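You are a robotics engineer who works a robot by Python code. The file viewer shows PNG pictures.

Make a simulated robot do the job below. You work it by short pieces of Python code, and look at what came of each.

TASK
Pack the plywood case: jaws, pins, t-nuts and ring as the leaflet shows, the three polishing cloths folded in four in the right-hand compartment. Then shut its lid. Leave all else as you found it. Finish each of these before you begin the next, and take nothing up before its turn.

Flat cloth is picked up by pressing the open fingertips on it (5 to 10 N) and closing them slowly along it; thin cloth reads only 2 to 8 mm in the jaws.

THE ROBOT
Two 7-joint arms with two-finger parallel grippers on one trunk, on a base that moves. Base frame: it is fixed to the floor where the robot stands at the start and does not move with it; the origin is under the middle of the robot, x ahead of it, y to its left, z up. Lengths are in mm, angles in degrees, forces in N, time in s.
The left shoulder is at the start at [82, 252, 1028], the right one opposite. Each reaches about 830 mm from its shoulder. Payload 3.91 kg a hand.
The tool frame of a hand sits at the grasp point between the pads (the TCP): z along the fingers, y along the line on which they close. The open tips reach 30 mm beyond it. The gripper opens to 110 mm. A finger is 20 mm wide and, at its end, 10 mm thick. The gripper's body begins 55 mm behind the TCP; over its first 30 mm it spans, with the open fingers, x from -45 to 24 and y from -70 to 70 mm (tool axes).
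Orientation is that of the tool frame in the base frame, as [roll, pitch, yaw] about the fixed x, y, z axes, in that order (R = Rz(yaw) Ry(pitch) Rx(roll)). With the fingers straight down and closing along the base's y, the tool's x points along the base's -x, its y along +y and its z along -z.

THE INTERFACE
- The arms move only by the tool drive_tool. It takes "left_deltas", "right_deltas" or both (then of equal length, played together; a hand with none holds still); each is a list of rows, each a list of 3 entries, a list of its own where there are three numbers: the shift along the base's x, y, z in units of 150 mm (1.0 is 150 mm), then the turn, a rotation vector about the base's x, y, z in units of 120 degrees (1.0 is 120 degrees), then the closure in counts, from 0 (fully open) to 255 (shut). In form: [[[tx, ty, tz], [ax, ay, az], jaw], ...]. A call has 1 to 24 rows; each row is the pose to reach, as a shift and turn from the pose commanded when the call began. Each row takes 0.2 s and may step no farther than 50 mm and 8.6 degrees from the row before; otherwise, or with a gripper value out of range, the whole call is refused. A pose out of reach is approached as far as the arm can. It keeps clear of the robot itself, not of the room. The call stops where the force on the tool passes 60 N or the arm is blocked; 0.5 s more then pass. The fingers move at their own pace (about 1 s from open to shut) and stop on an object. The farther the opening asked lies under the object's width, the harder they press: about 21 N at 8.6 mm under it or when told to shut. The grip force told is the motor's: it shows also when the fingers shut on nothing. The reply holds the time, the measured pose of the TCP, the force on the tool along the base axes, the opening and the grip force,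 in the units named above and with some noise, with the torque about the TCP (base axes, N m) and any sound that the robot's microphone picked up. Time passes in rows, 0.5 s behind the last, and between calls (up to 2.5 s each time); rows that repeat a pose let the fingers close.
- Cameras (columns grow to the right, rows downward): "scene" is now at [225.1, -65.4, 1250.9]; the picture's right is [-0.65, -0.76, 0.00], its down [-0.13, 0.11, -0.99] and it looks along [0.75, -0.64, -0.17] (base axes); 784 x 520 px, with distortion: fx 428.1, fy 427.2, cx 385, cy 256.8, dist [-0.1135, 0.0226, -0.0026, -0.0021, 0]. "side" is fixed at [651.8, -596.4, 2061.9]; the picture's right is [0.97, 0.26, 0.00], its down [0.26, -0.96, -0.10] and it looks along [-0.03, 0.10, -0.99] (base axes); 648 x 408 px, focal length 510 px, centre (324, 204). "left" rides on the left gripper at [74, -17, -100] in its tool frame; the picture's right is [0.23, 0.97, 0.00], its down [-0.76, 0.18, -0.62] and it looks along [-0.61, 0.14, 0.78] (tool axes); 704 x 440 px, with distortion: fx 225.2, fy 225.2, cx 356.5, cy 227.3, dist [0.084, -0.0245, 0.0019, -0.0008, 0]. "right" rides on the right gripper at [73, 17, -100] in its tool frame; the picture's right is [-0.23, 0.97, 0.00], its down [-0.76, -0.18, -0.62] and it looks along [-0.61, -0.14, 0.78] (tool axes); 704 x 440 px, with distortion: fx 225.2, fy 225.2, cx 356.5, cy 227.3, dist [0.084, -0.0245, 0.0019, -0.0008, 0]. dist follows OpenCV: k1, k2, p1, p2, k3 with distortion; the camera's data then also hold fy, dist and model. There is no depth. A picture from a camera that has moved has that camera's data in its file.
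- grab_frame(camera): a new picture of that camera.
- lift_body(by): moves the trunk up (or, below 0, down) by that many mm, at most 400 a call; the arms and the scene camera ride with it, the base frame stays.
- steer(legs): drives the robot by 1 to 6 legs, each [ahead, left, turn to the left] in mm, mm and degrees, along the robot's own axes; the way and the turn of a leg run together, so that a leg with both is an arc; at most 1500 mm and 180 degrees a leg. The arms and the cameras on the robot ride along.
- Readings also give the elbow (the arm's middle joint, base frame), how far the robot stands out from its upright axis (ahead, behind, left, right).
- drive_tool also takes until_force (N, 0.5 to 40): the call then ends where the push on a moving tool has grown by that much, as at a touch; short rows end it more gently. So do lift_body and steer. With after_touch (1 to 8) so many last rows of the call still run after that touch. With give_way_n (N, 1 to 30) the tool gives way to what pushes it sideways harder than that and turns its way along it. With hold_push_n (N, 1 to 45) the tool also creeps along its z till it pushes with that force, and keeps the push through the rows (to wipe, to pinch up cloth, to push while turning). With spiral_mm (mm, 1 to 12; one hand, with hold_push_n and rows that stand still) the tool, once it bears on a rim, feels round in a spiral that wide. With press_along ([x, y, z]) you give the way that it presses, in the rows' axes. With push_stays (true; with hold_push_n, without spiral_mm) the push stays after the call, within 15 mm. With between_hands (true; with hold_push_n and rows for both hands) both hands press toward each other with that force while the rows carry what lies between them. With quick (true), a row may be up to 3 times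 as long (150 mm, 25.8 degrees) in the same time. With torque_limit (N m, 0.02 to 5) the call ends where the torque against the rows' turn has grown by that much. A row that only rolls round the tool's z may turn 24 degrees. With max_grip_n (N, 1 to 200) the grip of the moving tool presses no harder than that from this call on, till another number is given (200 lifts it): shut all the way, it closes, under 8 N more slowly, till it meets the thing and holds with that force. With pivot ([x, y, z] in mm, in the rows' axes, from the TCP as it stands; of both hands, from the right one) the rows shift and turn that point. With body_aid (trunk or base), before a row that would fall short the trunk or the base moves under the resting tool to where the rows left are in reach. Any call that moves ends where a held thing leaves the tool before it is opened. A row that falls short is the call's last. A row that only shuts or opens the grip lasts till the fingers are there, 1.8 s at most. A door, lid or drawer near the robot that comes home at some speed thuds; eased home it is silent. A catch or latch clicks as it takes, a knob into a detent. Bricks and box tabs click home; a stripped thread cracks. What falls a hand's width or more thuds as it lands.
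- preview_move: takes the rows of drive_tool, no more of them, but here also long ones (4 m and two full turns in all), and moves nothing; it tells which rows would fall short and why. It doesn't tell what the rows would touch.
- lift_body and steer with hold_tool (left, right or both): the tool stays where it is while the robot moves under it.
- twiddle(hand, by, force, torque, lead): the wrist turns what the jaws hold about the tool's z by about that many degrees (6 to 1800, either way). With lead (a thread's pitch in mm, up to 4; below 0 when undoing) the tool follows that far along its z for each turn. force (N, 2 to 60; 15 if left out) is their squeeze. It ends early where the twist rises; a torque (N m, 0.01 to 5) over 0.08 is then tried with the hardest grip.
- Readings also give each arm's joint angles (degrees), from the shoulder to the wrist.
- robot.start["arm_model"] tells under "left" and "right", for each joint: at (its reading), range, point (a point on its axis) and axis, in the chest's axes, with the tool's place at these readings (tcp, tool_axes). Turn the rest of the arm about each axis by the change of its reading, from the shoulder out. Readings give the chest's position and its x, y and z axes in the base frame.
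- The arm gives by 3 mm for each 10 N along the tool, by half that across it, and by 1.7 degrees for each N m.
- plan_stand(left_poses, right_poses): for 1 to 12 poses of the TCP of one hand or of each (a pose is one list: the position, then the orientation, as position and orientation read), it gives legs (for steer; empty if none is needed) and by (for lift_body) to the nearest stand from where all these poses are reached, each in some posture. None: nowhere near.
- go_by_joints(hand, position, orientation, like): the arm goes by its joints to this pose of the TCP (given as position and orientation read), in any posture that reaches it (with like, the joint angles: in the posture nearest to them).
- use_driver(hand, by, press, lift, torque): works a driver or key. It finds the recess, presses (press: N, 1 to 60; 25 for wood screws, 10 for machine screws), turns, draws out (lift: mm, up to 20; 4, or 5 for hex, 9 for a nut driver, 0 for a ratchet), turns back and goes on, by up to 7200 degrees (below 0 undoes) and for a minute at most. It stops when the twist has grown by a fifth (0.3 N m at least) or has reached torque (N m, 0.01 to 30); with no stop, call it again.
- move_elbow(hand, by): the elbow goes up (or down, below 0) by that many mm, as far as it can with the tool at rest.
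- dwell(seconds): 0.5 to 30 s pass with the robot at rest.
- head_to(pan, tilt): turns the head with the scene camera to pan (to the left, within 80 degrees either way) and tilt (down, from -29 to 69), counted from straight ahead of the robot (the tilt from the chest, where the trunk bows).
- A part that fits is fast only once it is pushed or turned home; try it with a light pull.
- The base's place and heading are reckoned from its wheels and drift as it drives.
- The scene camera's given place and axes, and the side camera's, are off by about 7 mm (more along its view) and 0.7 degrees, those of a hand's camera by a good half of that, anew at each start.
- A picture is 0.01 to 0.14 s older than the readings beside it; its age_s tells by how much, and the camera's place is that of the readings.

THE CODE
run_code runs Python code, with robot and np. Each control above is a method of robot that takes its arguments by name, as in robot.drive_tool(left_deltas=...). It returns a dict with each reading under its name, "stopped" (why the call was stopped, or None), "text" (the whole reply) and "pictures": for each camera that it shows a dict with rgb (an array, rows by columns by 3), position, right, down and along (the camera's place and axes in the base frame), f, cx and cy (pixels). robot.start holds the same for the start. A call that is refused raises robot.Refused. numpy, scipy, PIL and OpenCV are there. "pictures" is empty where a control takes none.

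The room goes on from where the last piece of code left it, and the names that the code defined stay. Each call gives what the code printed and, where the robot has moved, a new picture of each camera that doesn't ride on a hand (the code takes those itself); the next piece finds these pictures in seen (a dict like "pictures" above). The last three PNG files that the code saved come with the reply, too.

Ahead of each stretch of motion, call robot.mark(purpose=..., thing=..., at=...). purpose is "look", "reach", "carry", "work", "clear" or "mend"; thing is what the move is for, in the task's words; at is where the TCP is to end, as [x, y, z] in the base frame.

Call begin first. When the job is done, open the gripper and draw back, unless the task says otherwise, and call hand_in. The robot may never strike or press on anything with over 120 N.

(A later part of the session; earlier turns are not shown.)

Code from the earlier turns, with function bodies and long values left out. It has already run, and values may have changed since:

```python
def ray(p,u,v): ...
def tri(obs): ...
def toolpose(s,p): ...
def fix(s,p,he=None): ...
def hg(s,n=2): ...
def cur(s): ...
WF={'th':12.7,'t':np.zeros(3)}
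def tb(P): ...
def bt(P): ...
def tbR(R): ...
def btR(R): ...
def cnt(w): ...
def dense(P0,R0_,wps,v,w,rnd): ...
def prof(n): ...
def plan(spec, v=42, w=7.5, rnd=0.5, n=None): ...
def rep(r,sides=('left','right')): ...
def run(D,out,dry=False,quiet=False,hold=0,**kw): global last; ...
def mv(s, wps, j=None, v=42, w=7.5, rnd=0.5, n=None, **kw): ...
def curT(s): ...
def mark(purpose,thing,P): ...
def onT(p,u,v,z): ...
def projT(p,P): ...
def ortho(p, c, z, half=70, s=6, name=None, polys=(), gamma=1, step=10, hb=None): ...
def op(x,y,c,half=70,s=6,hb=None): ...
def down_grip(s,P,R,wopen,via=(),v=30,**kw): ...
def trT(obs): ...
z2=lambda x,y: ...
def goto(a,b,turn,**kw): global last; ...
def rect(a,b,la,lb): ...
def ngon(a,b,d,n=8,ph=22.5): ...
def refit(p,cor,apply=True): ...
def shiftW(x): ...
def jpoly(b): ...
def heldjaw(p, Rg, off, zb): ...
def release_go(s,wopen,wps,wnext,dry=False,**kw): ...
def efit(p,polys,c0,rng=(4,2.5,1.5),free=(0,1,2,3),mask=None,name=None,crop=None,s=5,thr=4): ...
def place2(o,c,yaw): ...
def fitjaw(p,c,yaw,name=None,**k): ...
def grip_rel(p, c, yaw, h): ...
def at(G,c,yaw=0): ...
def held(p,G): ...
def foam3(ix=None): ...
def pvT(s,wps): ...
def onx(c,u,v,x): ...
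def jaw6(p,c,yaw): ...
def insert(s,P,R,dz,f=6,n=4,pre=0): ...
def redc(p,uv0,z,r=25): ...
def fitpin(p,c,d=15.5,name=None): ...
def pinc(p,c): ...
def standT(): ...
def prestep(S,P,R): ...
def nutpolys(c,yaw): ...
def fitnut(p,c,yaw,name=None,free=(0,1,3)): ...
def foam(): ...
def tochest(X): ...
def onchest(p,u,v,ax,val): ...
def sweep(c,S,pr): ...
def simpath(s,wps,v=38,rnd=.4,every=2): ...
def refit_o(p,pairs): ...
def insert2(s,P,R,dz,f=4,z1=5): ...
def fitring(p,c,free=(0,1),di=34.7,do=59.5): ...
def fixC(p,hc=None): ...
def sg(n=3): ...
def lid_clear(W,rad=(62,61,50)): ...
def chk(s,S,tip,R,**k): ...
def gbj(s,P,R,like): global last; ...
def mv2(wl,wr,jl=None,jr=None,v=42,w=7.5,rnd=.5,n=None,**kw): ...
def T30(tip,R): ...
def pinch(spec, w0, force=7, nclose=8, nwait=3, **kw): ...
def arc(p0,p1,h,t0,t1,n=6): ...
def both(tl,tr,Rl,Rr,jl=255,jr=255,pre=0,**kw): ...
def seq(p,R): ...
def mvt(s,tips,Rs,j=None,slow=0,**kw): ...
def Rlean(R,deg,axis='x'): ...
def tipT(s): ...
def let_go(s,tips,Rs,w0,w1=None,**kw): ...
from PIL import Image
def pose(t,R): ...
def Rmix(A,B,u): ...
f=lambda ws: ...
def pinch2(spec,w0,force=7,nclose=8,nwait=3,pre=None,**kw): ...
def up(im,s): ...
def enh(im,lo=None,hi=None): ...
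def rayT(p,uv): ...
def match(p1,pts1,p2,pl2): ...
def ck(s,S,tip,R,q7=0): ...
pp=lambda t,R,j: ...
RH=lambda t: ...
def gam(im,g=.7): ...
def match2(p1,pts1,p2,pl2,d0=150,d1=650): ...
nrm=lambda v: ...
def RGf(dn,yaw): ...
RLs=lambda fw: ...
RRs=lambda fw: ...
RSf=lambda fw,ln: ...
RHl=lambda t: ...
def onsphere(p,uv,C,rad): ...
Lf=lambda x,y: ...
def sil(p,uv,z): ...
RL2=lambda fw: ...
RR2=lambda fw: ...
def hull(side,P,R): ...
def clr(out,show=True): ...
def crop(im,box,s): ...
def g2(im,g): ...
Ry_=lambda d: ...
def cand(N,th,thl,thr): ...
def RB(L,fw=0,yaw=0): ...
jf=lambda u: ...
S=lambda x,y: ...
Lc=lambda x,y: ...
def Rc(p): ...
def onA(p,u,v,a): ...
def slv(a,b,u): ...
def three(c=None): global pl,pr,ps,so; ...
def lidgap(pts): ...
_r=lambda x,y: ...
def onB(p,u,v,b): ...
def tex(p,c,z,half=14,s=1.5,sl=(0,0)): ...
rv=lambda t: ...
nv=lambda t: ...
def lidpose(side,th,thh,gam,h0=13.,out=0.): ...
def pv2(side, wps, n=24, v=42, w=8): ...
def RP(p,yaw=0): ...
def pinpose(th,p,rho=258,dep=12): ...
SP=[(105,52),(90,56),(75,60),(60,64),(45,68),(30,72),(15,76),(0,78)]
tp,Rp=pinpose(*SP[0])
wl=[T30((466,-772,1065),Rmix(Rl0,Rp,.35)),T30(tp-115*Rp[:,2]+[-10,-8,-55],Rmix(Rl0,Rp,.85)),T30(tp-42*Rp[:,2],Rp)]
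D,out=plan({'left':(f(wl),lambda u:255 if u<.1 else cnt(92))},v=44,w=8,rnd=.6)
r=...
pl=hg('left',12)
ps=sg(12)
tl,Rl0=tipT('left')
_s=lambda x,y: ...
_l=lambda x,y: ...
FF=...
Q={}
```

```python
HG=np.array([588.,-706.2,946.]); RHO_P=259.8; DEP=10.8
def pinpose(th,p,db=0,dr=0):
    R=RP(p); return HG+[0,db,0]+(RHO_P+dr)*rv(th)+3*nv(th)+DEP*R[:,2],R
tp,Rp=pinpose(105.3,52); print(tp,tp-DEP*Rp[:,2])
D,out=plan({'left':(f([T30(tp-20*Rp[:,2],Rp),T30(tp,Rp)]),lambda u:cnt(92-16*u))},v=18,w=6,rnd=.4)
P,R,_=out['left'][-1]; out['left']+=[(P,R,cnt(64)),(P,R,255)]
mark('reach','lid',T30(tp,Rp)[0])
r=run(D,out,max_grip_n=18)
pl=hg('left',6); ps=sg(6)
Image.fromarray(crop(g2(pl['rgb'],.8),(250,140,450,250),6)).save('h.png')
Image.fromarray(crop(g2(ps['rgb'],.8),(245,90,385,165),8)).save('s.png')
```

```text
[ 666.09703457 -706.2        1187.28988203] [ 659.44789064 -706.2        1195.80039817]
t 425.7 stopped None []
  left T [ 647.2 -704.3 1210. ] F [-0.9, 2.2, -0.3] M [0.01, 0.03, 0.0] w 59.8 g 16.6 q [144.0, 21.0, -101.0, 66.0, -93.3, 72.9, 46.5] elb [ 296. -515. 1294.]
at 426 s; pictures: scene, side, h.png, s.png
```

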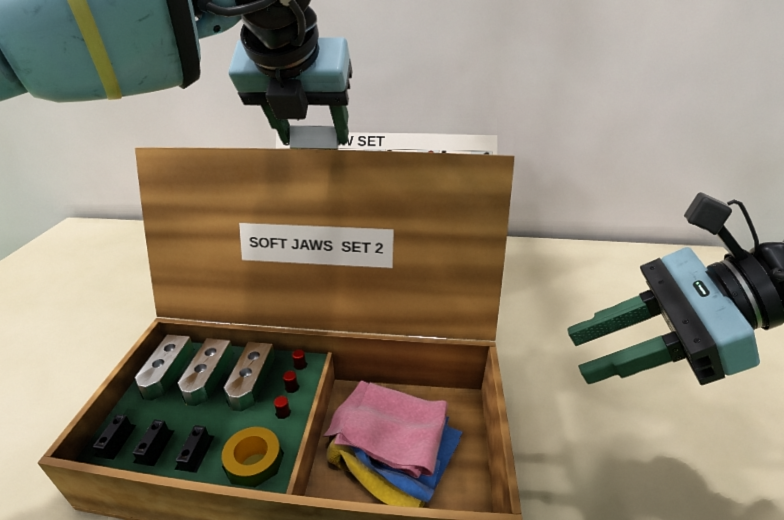

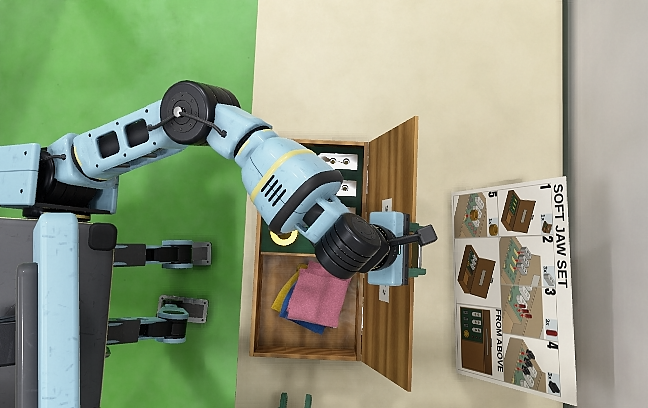

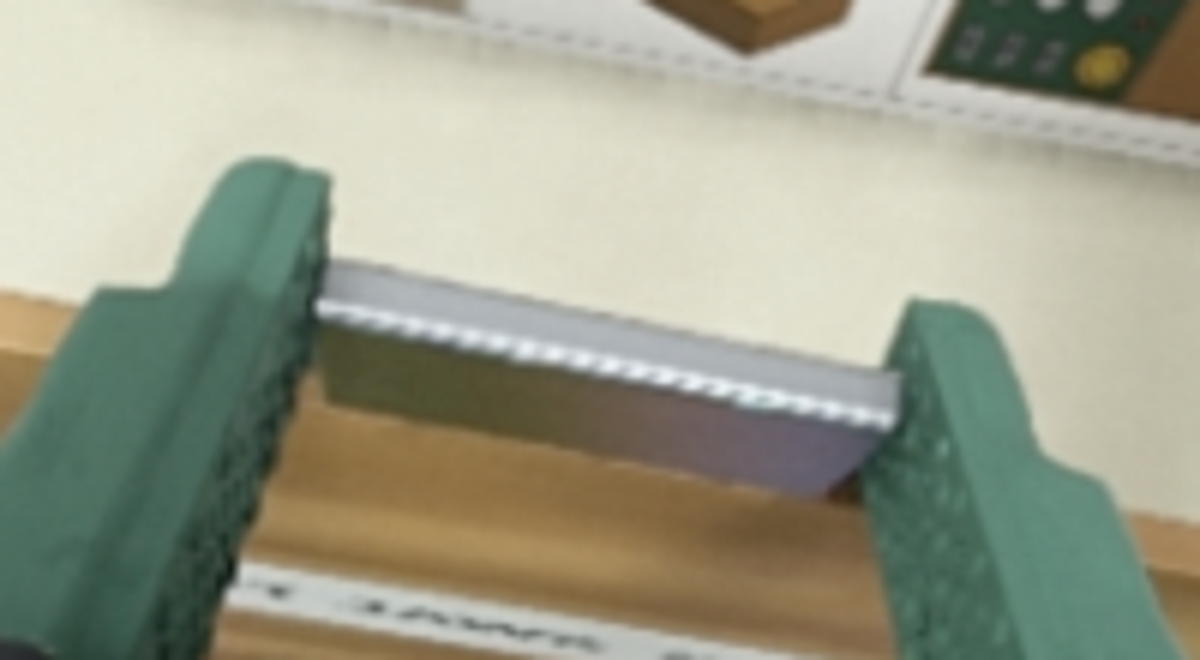

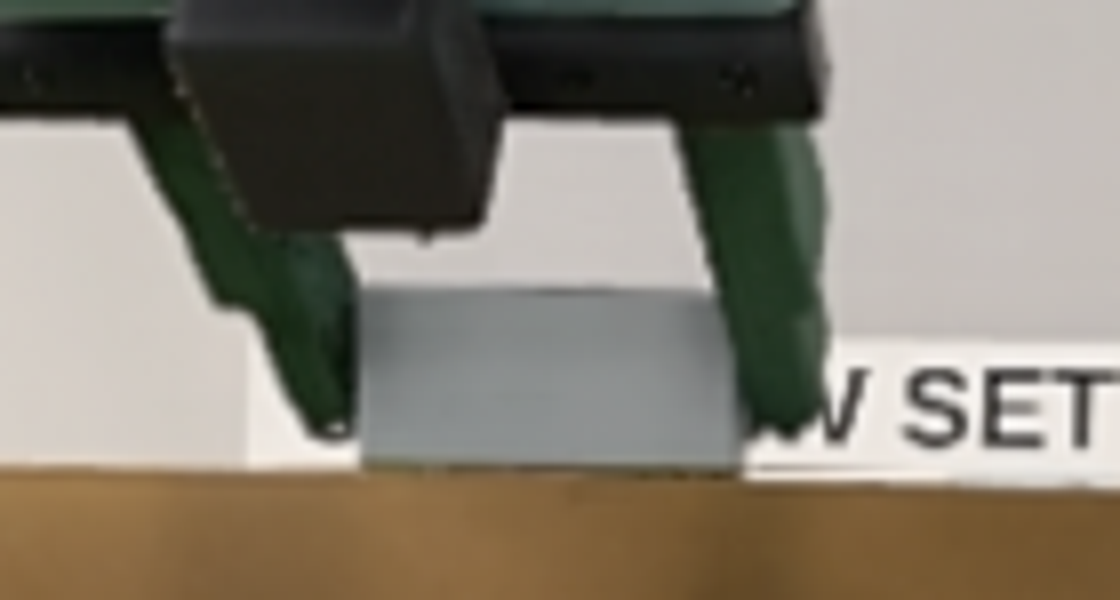

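```python
pit=lambda th:np.interp(th,[0,15,30,45,60,75,90,105.3],[76,75,72,68,64,60,56,52])
tl,Rl0=tipT('left'); off=tl-pinpose(105.3,52)[0]; print(off)
off=np.array([off[0],off[1],off[2]])
def arcrows(ths,off0,off1):
    n=len(ths); return [pp(pinpose(t,pit(t))[0]+off0+(off1-off0)*(i+1)/n,RP(pit(t)),255) for i,t in enumerate(ths)]
ths=[104,101,96,90,84,78,72,66,60,55,51,49.5]
D={'left':cur('left')}; out={'left':arcrows(ths,off,off*[0,1,0])}
mark('work','lid',T30(*pinpose(49.5,pit(49.5)))[0])
r=run(D,out)
pl=hg('left',6); ps=sg(6)
Image.fromarray(crop(g2(pl['rgb'],.8),(250,140,450,250),6)).save('h.png')
print(r['text'][:600])
```

```text
[-0.24672787  0.84436117 -0.14780586]
t 428.5 stopped None []
  left T [ 413.2 -707.8 1162.3] F [2.3, -6.8, -1.6] M [0.05, -0.1, 0.07] w 59.8 g 17.0 q [150.3, 39.9, -94.8, 115.8, -81.4, 88.1, 75.3] elb [ 238. -417. 1299.]
clock: 428.5
left_position: [571.7, -583.7, 1158.6]
left_orientation: [179.8, -23.1, 14.1]
left_wrist_force: [2.3, -6.8, -1.6]
left_wrist_torque: [0.05, -0.1, 0.07]
left_gripper_width: 59.8
left_grasp_force: 17.0
left_joint angles: [150.3, 39.9, -94.8, 115.8, -81.4, 88.1, 75.3]
left_elbow: [330.9, -344.0, 1295.0]
right_position: [691.1, -879.0, 1065.2]
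right_orientation: [171.5, -54.7, 110.9]
right_wrist_force: [0.9, -0.3, 0.0]
right_wrist_torque: [0.07, 0.05, 0.08]
right_gripper_width: 36.1
right_grasp_force: 0.1
right_joint angles: [107.5, 57.1, -73.4, 104.0, -54.1, 59.0, -54.0]
right_elbow:
at 429 s; pictures: scene, side, h.png
```

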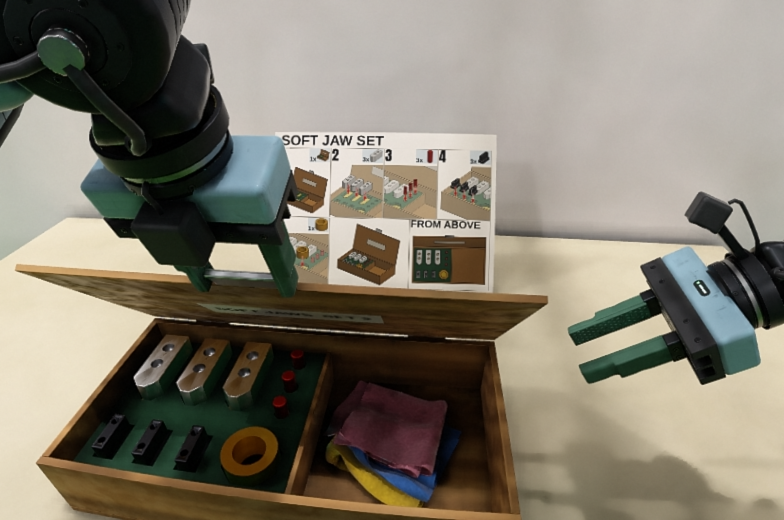

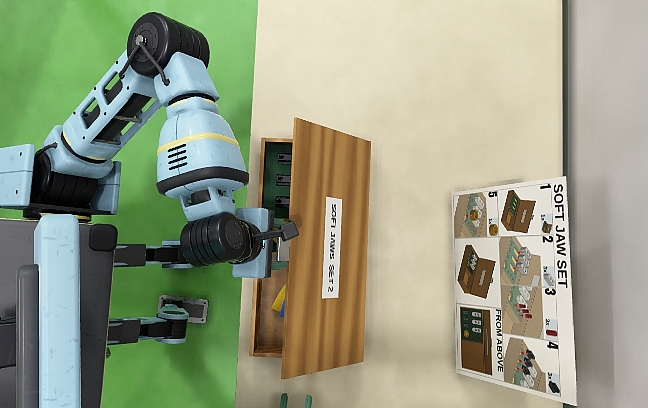

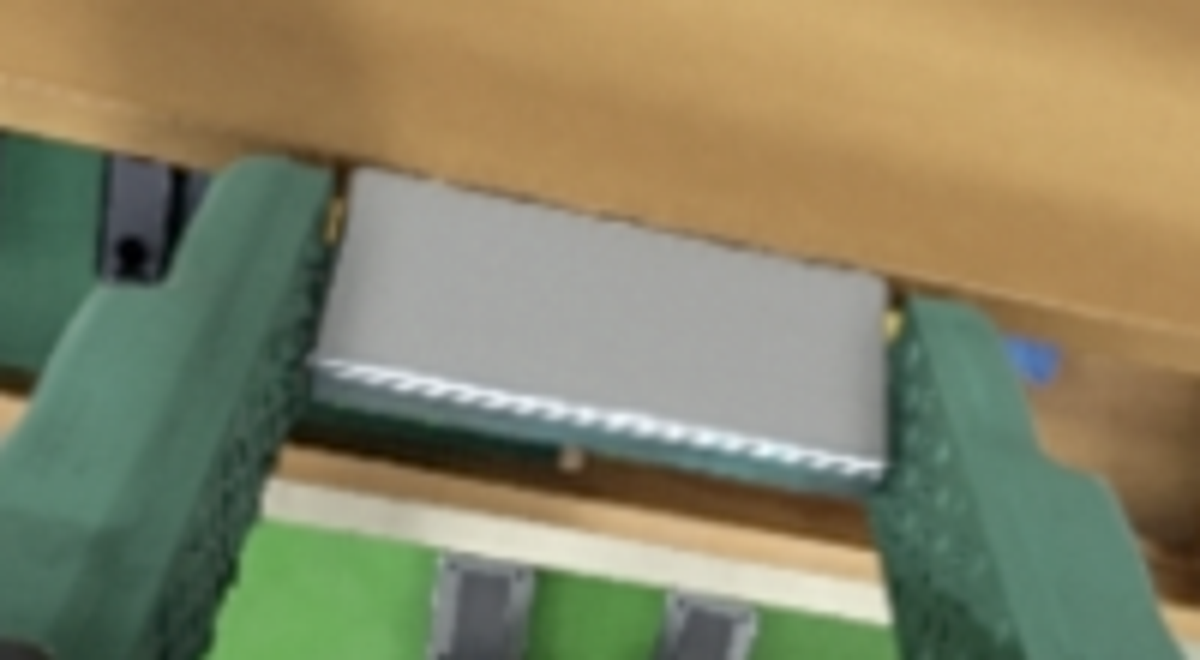

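```python
tl,Rl0=tipT('left'); cpos=bt(pl['position'])
def onY(u,v,y):
    d=bt(np.array(pl['position'])+ray(pl,u,v))-cpos; c=Rl0.T@(cpos-tl); d=Rl0.T@d; return c+d*(y-c[1])/d[1]
def onW(p1,p2,W=60.):
    # two points 60 mm apart along the tool's y
    c=Rl0.T@(cpos-tl); d1=Rl0.T@(bt(np.array(pl['position'])+ray(pl,*p1))-cpos); d2=Rl0.T@(bt(np.array(pl['position'])+ray(pl,*p2))-cpos)
    s=np.linalg.lstsq(np.c_[-d1,d2],[0,W,0],rcond=None)[0]; return (c+s[0]*d1).round(1),(c+s[1]*d2).round(1)
_p=lambda x,y:(250+x/6-.5,140+y/6-.5)
print('tip outer edge',onW(_p(308,360),_p(888,468)))
print('root outer edge',onW(_p(354,166),_p(888,277)))
th=49.5; 
for nm,rho in (('tip',267.7),('root',240.7)): print(nm,'expected',(Rl0.T@(HG+rho*rv(th)+6*nv(th)-tl)).round(1))
print(WF)
```

```text
tip outer edge (array([ -3.7, -29.5, -14. ]), array([ -3.3,  30.5, -13.8]))
root outer edge (array([  6.4, -29.7,   9.1]), array([ 6.8, 30.3,  9.2]))
tip expected [  1.4  -2.8 -19.2]
root expected [ 9.5 -2.8  6.5]
{'th': 14.13022716504925, 't': array([-1.83442394,  1.78195402, -3.68570831])}
at 429 s; pictures: none, as the robot has not moved
```

```python
a1=onW(_p(316,306),_p(896,426)); a2=onW(_p(329,258),_p(898,372)); a3=onW(_p(326,398),_p(828,498))
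print('start: tip inner',a1,'tip outer',a2,'root inner',a3)
t0,R0s=pinpose(105.3,52)
for nm,rho,k in (('tip inner',267.7,0),('tip outer',267.7,6),('root inner',240.7,0)): print(nm,'expected',(R0s.T@(HG+rho*rv(105.3)+k*nv(105.3)-t0)).round(1))
print('now: tip inner',onW(_p(312,396),_p(876,498)))
Image.fromarray(crop(g2(ps['rgb'],.6),(165,235,315,315),8)).save('s.png')
```

```text
start: tip inner (array([  0.8, -29.5, -11.1]), array([  0.4,  30.4, -11.4])) tip outer (array([  3.1, -29.5,  -5.5]), array([ 3.3, 30.5, -5.4])) root inner (array([-18.5, -29.2,   1.4]), array([-19. ,  30.7,   1. ]))
tip inner expected [  4.5   0.  -17.9]
tip outer expected [  8.1   0.  -13.1]
root inner expected [-17.1   0.   -1.8]
now: tip inner (array([ -8.6, -28.9, -12.9]), array([ -8.2,  31.1, -12.6]))
at 429 s; pictures: s.png
```

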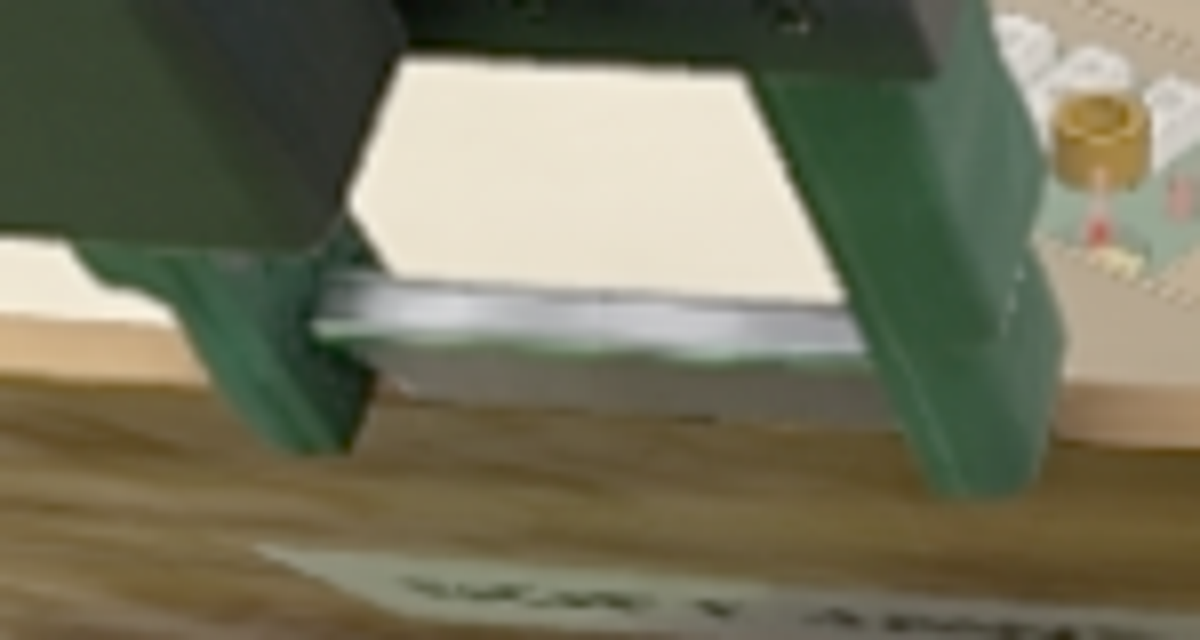

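```python
o0=np.array([0,-1.0,0]); o1=np.array([0.5,-4.0,0])
ths=[48,44.5,39.5,34,28.5,23,18,13.5,10,7.5,6]
D={'left':cur('left')}; print(tipT('left')[0]-pinpose(49.5,pit(49.5))[0])
out={'left':arcrows(ths,o0,o1)}
r=run(D,out,dry=True)
mark('work','lid',T30(*pinpose(0,pit(0)))[0])
r=run(D,out)
pl=hg('left',6); ps=sg(6)
Image.fromarray(crop(g2(pl['rgb'],.8),(250,140,450,250),6)).save('h.png')
print(tipT('left')[0])
```

```text
[-0.89250507 -2.83371416 -0.36857058]
11 rows: every row is in reach
t 431.1 stopped None []
  left T [ 324.3 -708.2  994.9] F [-0.3, -6.6, -2.1] M [-0.12, -0.05, -0.2] w 59.8 g 16.8 q [137.0, 42.8, -104.8, 138.2, -94.8, 78.9, 95.2] elb [ 259. -402. 1234.]
[ 331.74347032 -709.67988179  966.44672868]
at 431 s; pictures: scene, side, h.png
```

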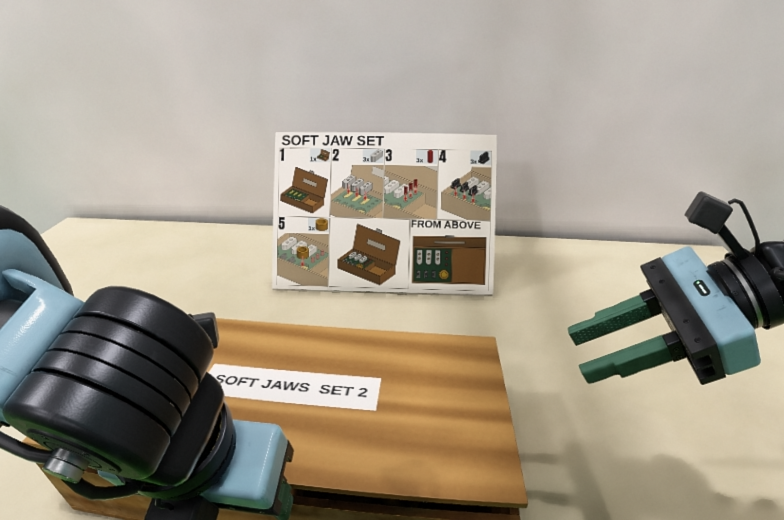

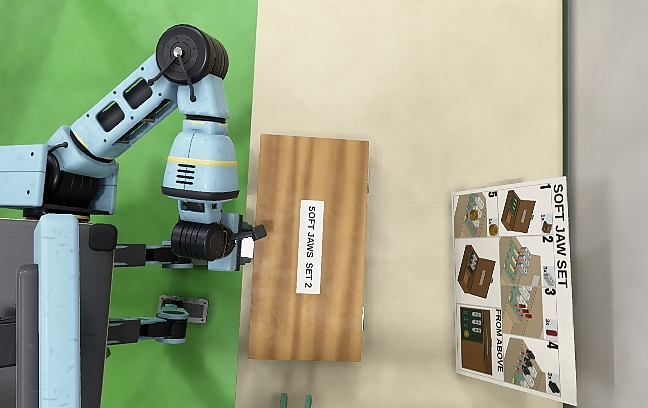

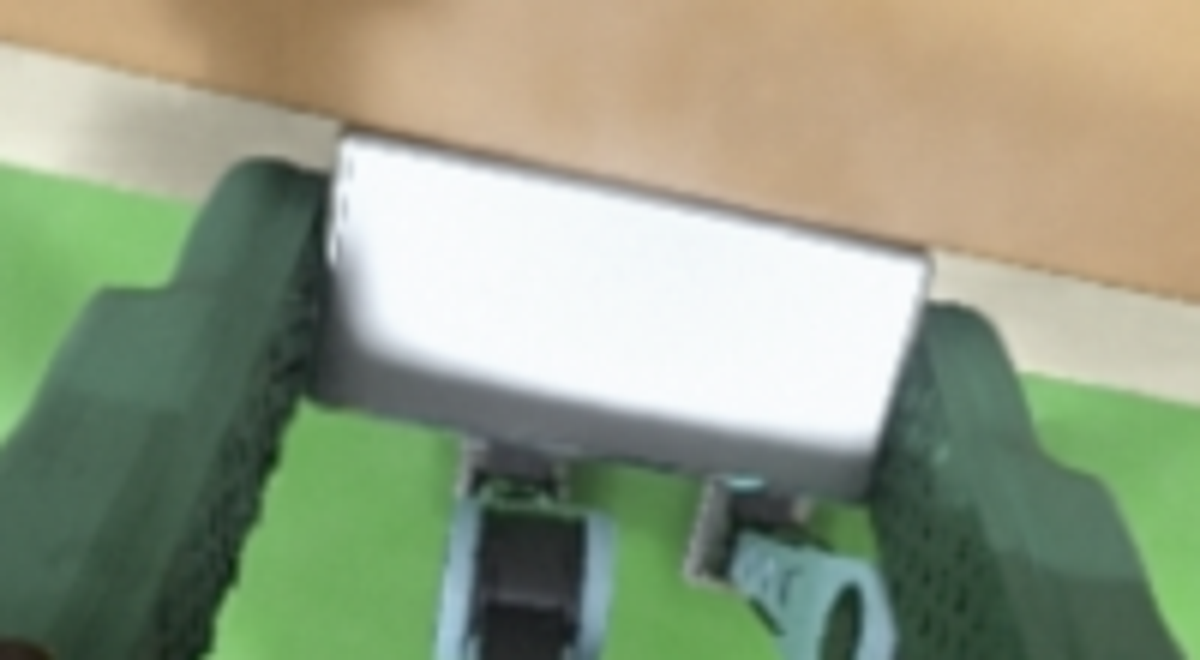

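```python
ths=[5,4,3,2.2,1.5,1.0,0.5,0,-.4,-.8,-1.2,-1.6,-2.0]
D={'left':cur('left')}
out={'left':[pp(HG+RHO_P*rv(t)+3*nv(t)+DEP*RP(75.7)[:,2]+[0,-4.8,0],RP(75.7),255) for t in ths]}
r=run(D,out,until_force=5)
print(r['stopped'],[l for l in r['text'].split('\n') if 'sound' in l.lower()])
pl=hg('left',6); ps=sg(6)
Image.fromarray(pl['rgb'].astype(np.uint8)).save('h.png')
Image.fromarray(crop(g2(ps['rgb'],.7),(400,440,560,520),8)).save('s.png')
print(tipT('left')[0])
```

```text
t 432.1 stopped stopped in row 2 (left hand): the force on the tool changed by as much as was asked; the commanded pose now lies on the row's line, as far along as the tool got []
  left T [ 324.2 -708.4  991.6] F [-1.7, -2.3, -2.6] M [-0.03, 0.08, 0.0] w 59.8 g 16.5 q [136.4, 42.2, -104.8, 137.6, -94.5, 79.4, 94.9] elb [ 262. -405. 1231.]
stopped in row 2 (left hand): the force on the tool changed by as much as was asked; the commanded pose now lies on the row's line, as far along as the tool got []
[ 331.27186597 -709.35669769  963.07824771]
at 432 s; pictures: scene, side, h.png, s.png
```

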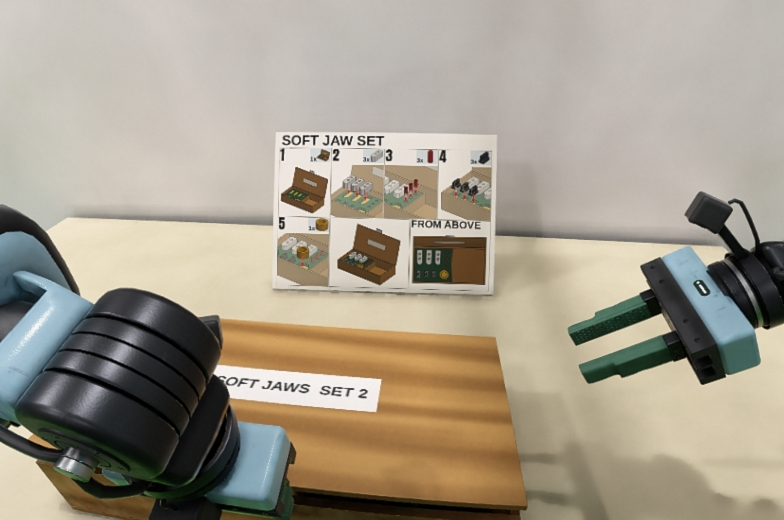

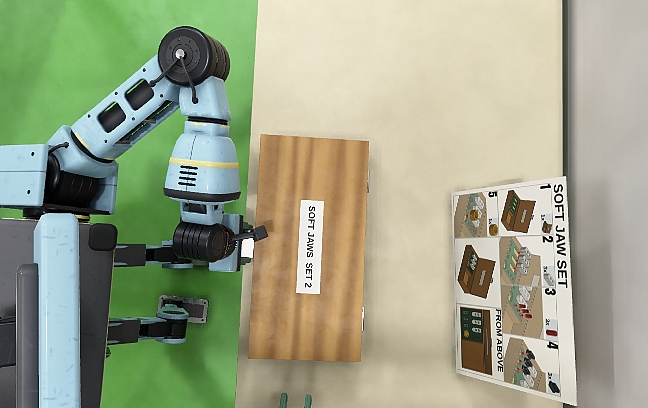

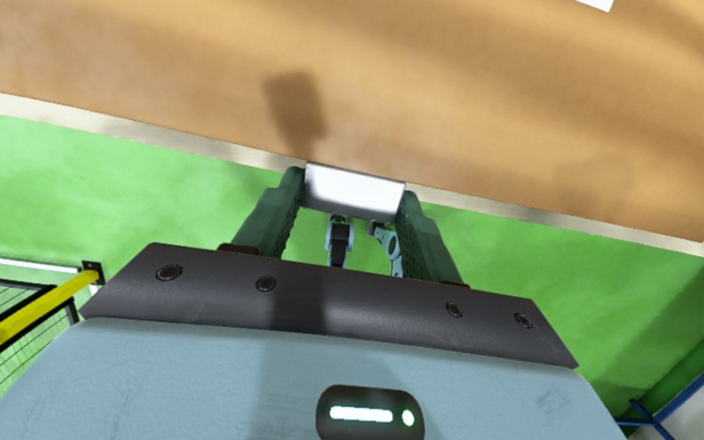

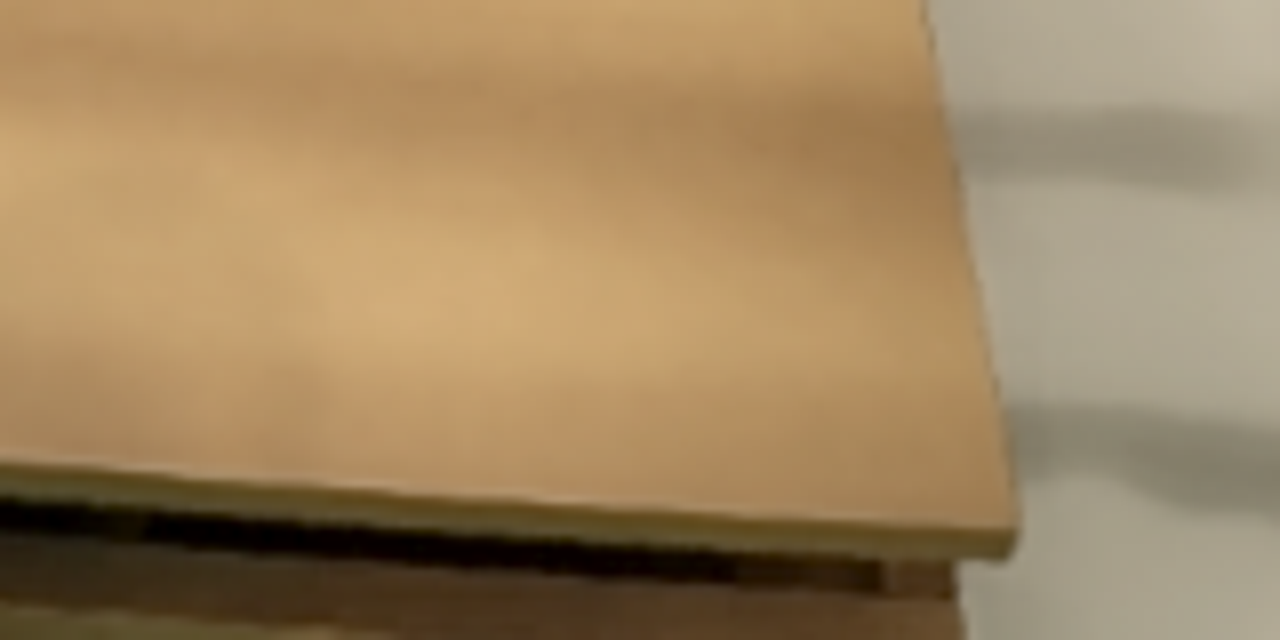

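```python
tl,Rl0=tipT('left'); D={'left':cur('left')}
dz=[4,8.5,13,17,20,22.5,24.5,26,27.5,29,30.5,32,33.5]
th0=np.degrees(np.arcsin((tl[2]+DEP*np.sin(np.radians(75.7))-3-946)/RHO_P)); print(th0)
ad=lambda d:RHO_P*(np.cos(np.radians(th0))-np.cos(np.radians(th0)-d/RHO_P))
out={'left':[pp(tl+[ad(d)+.3,0,-d],Rl0,255) for d in dz]}
r=run(D,out,until_force=7)
print(r['stopped'],[l for l in r['text'].split('\n') if 'sound' in l.lower() or 'heard' in l.lower()])
pl=hg('left',6); ps=sg(6)
Image.fromarray(pl['rgb'].astype(np.uint8)).save('h.png')
Image.fromarray(crop(g2(ps['rgb'],.7),(400,440,560,520),8)).save('s.png')
print(tipT('left')[0])
```

```text
5.4208848879240925
t 434.4 stopped stopped in row 9 (left hand): the force on the tool changed by as much as was asked; the commanded pose now lies on the row's line, as far along as the tool got []
  left T [ 323.4 -708.3  969.4] F [-3.1, -2.7, -1.0] M [0.1, 0.09, 0.12] w 59.8 g 16.8 q [133.4, 41.8, -106.6, 138.1, -99.2, 78.6, 96.6] elb [ 268. -406. 1219.]
stopped in row 9 (left hand): the force on the tool changed by as much as was asked; the commanded pose now lies on the row's line, as far along as the tool got []
[ 330.18955665 -709.4341903   940.93557783]
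at 434 s; pictures: scene, side, h.png, s.png
```

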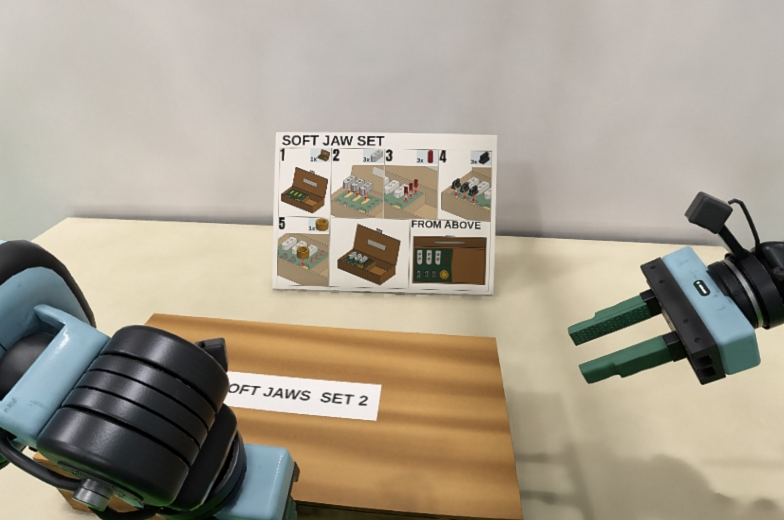

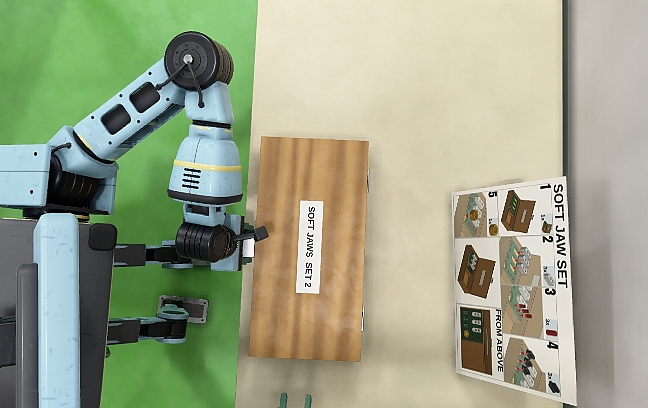

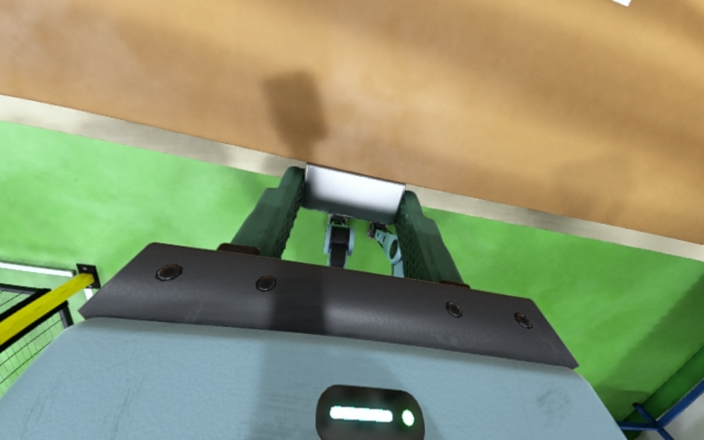

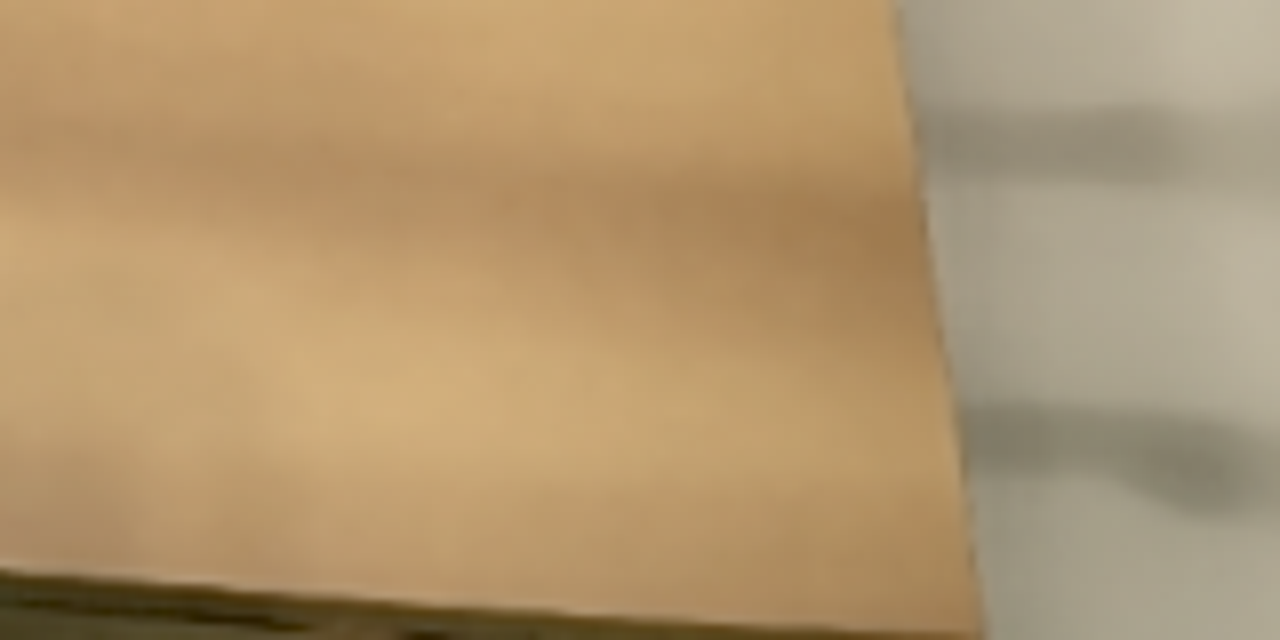

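```python
tl,Rl0=tipT('left'); tr_,Rr0=tipT('right')
wl=[T30(tl+[-4,0,45],Rl0),T30(tl+[-8,50,105],RP(80)),T30(tl+[-12,130,135],RP(82))]
wr=[T30(tr_+[-30,-25,8],Rr0),T30(tr_+[-90,-70,20],Rr0)]
D,out=plan({'left':(f(wl),0),'right':(f(wr),0)},v=40,w=7,rnd=.5)
out['left']=[(D['left'][0],D['left'][1],cnt(90))]+out['left']; out['right']=[(D['right'][0],D['right'][1],cnt(60))]+out['right']
r=run(D,out,dry=True)
if 'every row' in r['text']:
    mark('clear','lid',wl[-1][0])
    r=run(D,out,max_grip_n=200)
    print([l for l in r['text'].split('\n') if 'sound' in l.lower() or 'heard' in l.lower()])
    mark('look','lid',wl[-1][0])
    last=robot.head_to(pan=10,tilt=47)
    ps=sg(10); pr=hg('right',6)
    Image.fromarray(g2(ps['rgb'],.7)).resize((1176,780),Image.BICUBIC).save('s.png')
    Image.fromarray(pr['rgb'].astype(np.uint8)).save('h.png')
```

```text
9 rows: every row is in reach
t 437.3 stopped None []
  left T [ 317.4 -577.1 1104.6] F [-0.1, 0.2, -0.5] M [-0.04, -0.01, 0.02] w 110.0 g 0.0 q [147.4, 66.9, -94.4, 131.8, -72.0, 96.6, 65.5] elb [ 146. -313. 1227.]
  right T [  366.2 -1092.6  1089.5] F [1.2, -0.3, 0.3] M [0.02, 0.08, 0.12] w 109.8 g 0.0 q [105.0, 77.1, -68.1, 119.5, -46.5, 61.8, -56.7] elb [  113. -1430.  1139.]
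[]
at 438 s; pictures: scene, side, s.png, h.png
```

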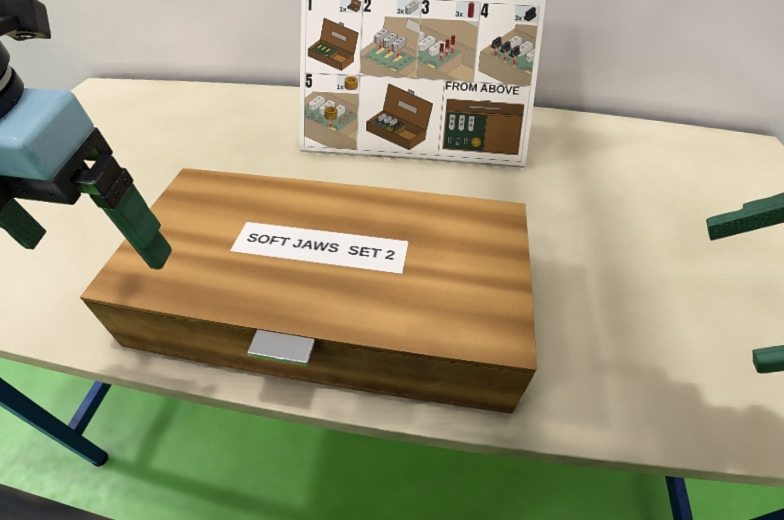

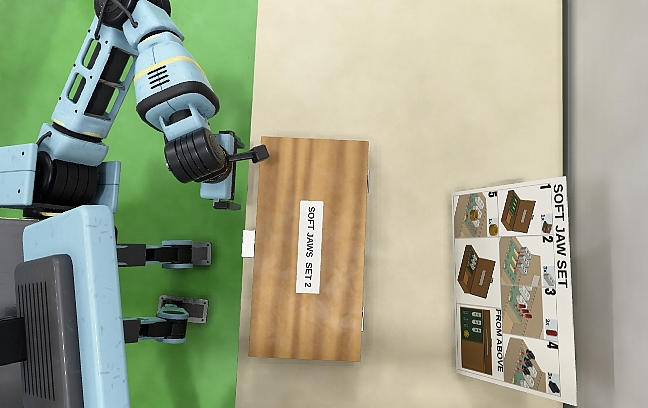

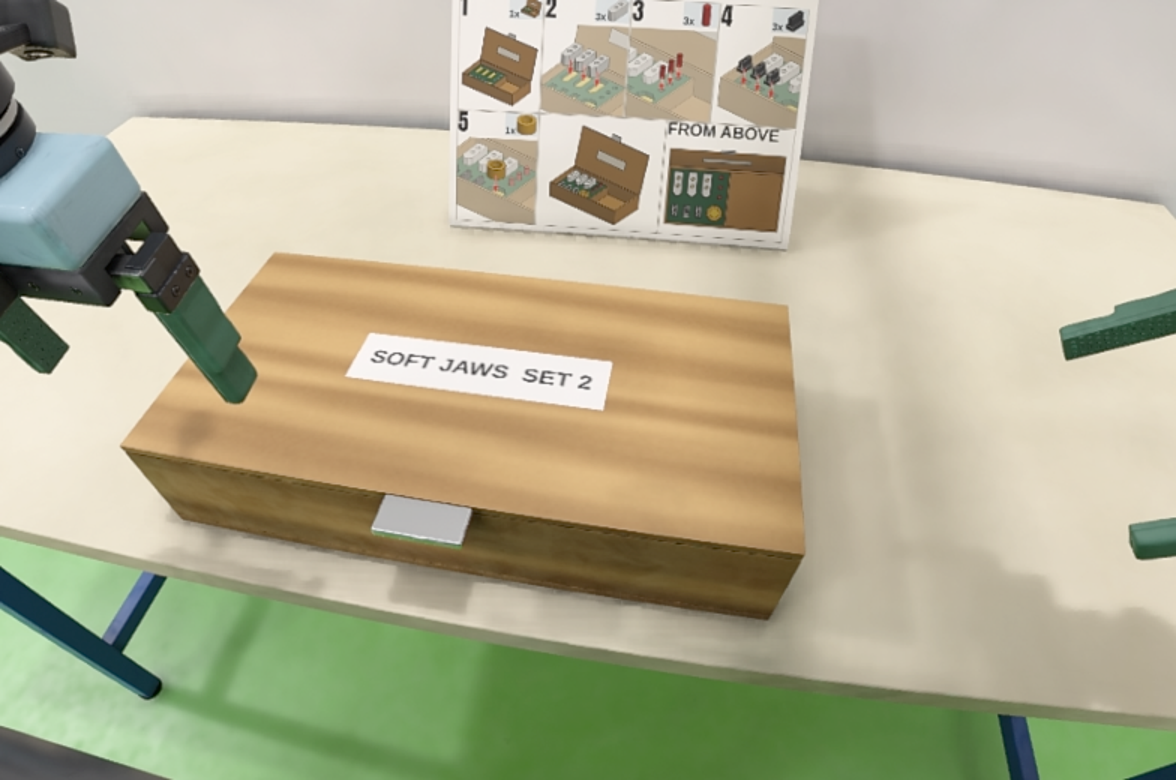

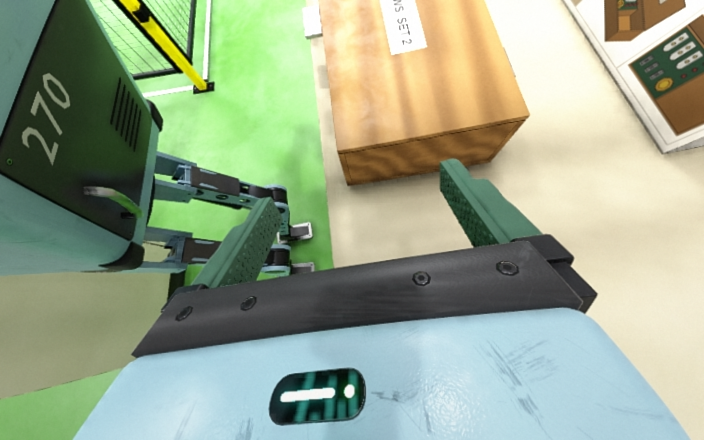

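Request:
hand_in()

```text
Handed in.
```

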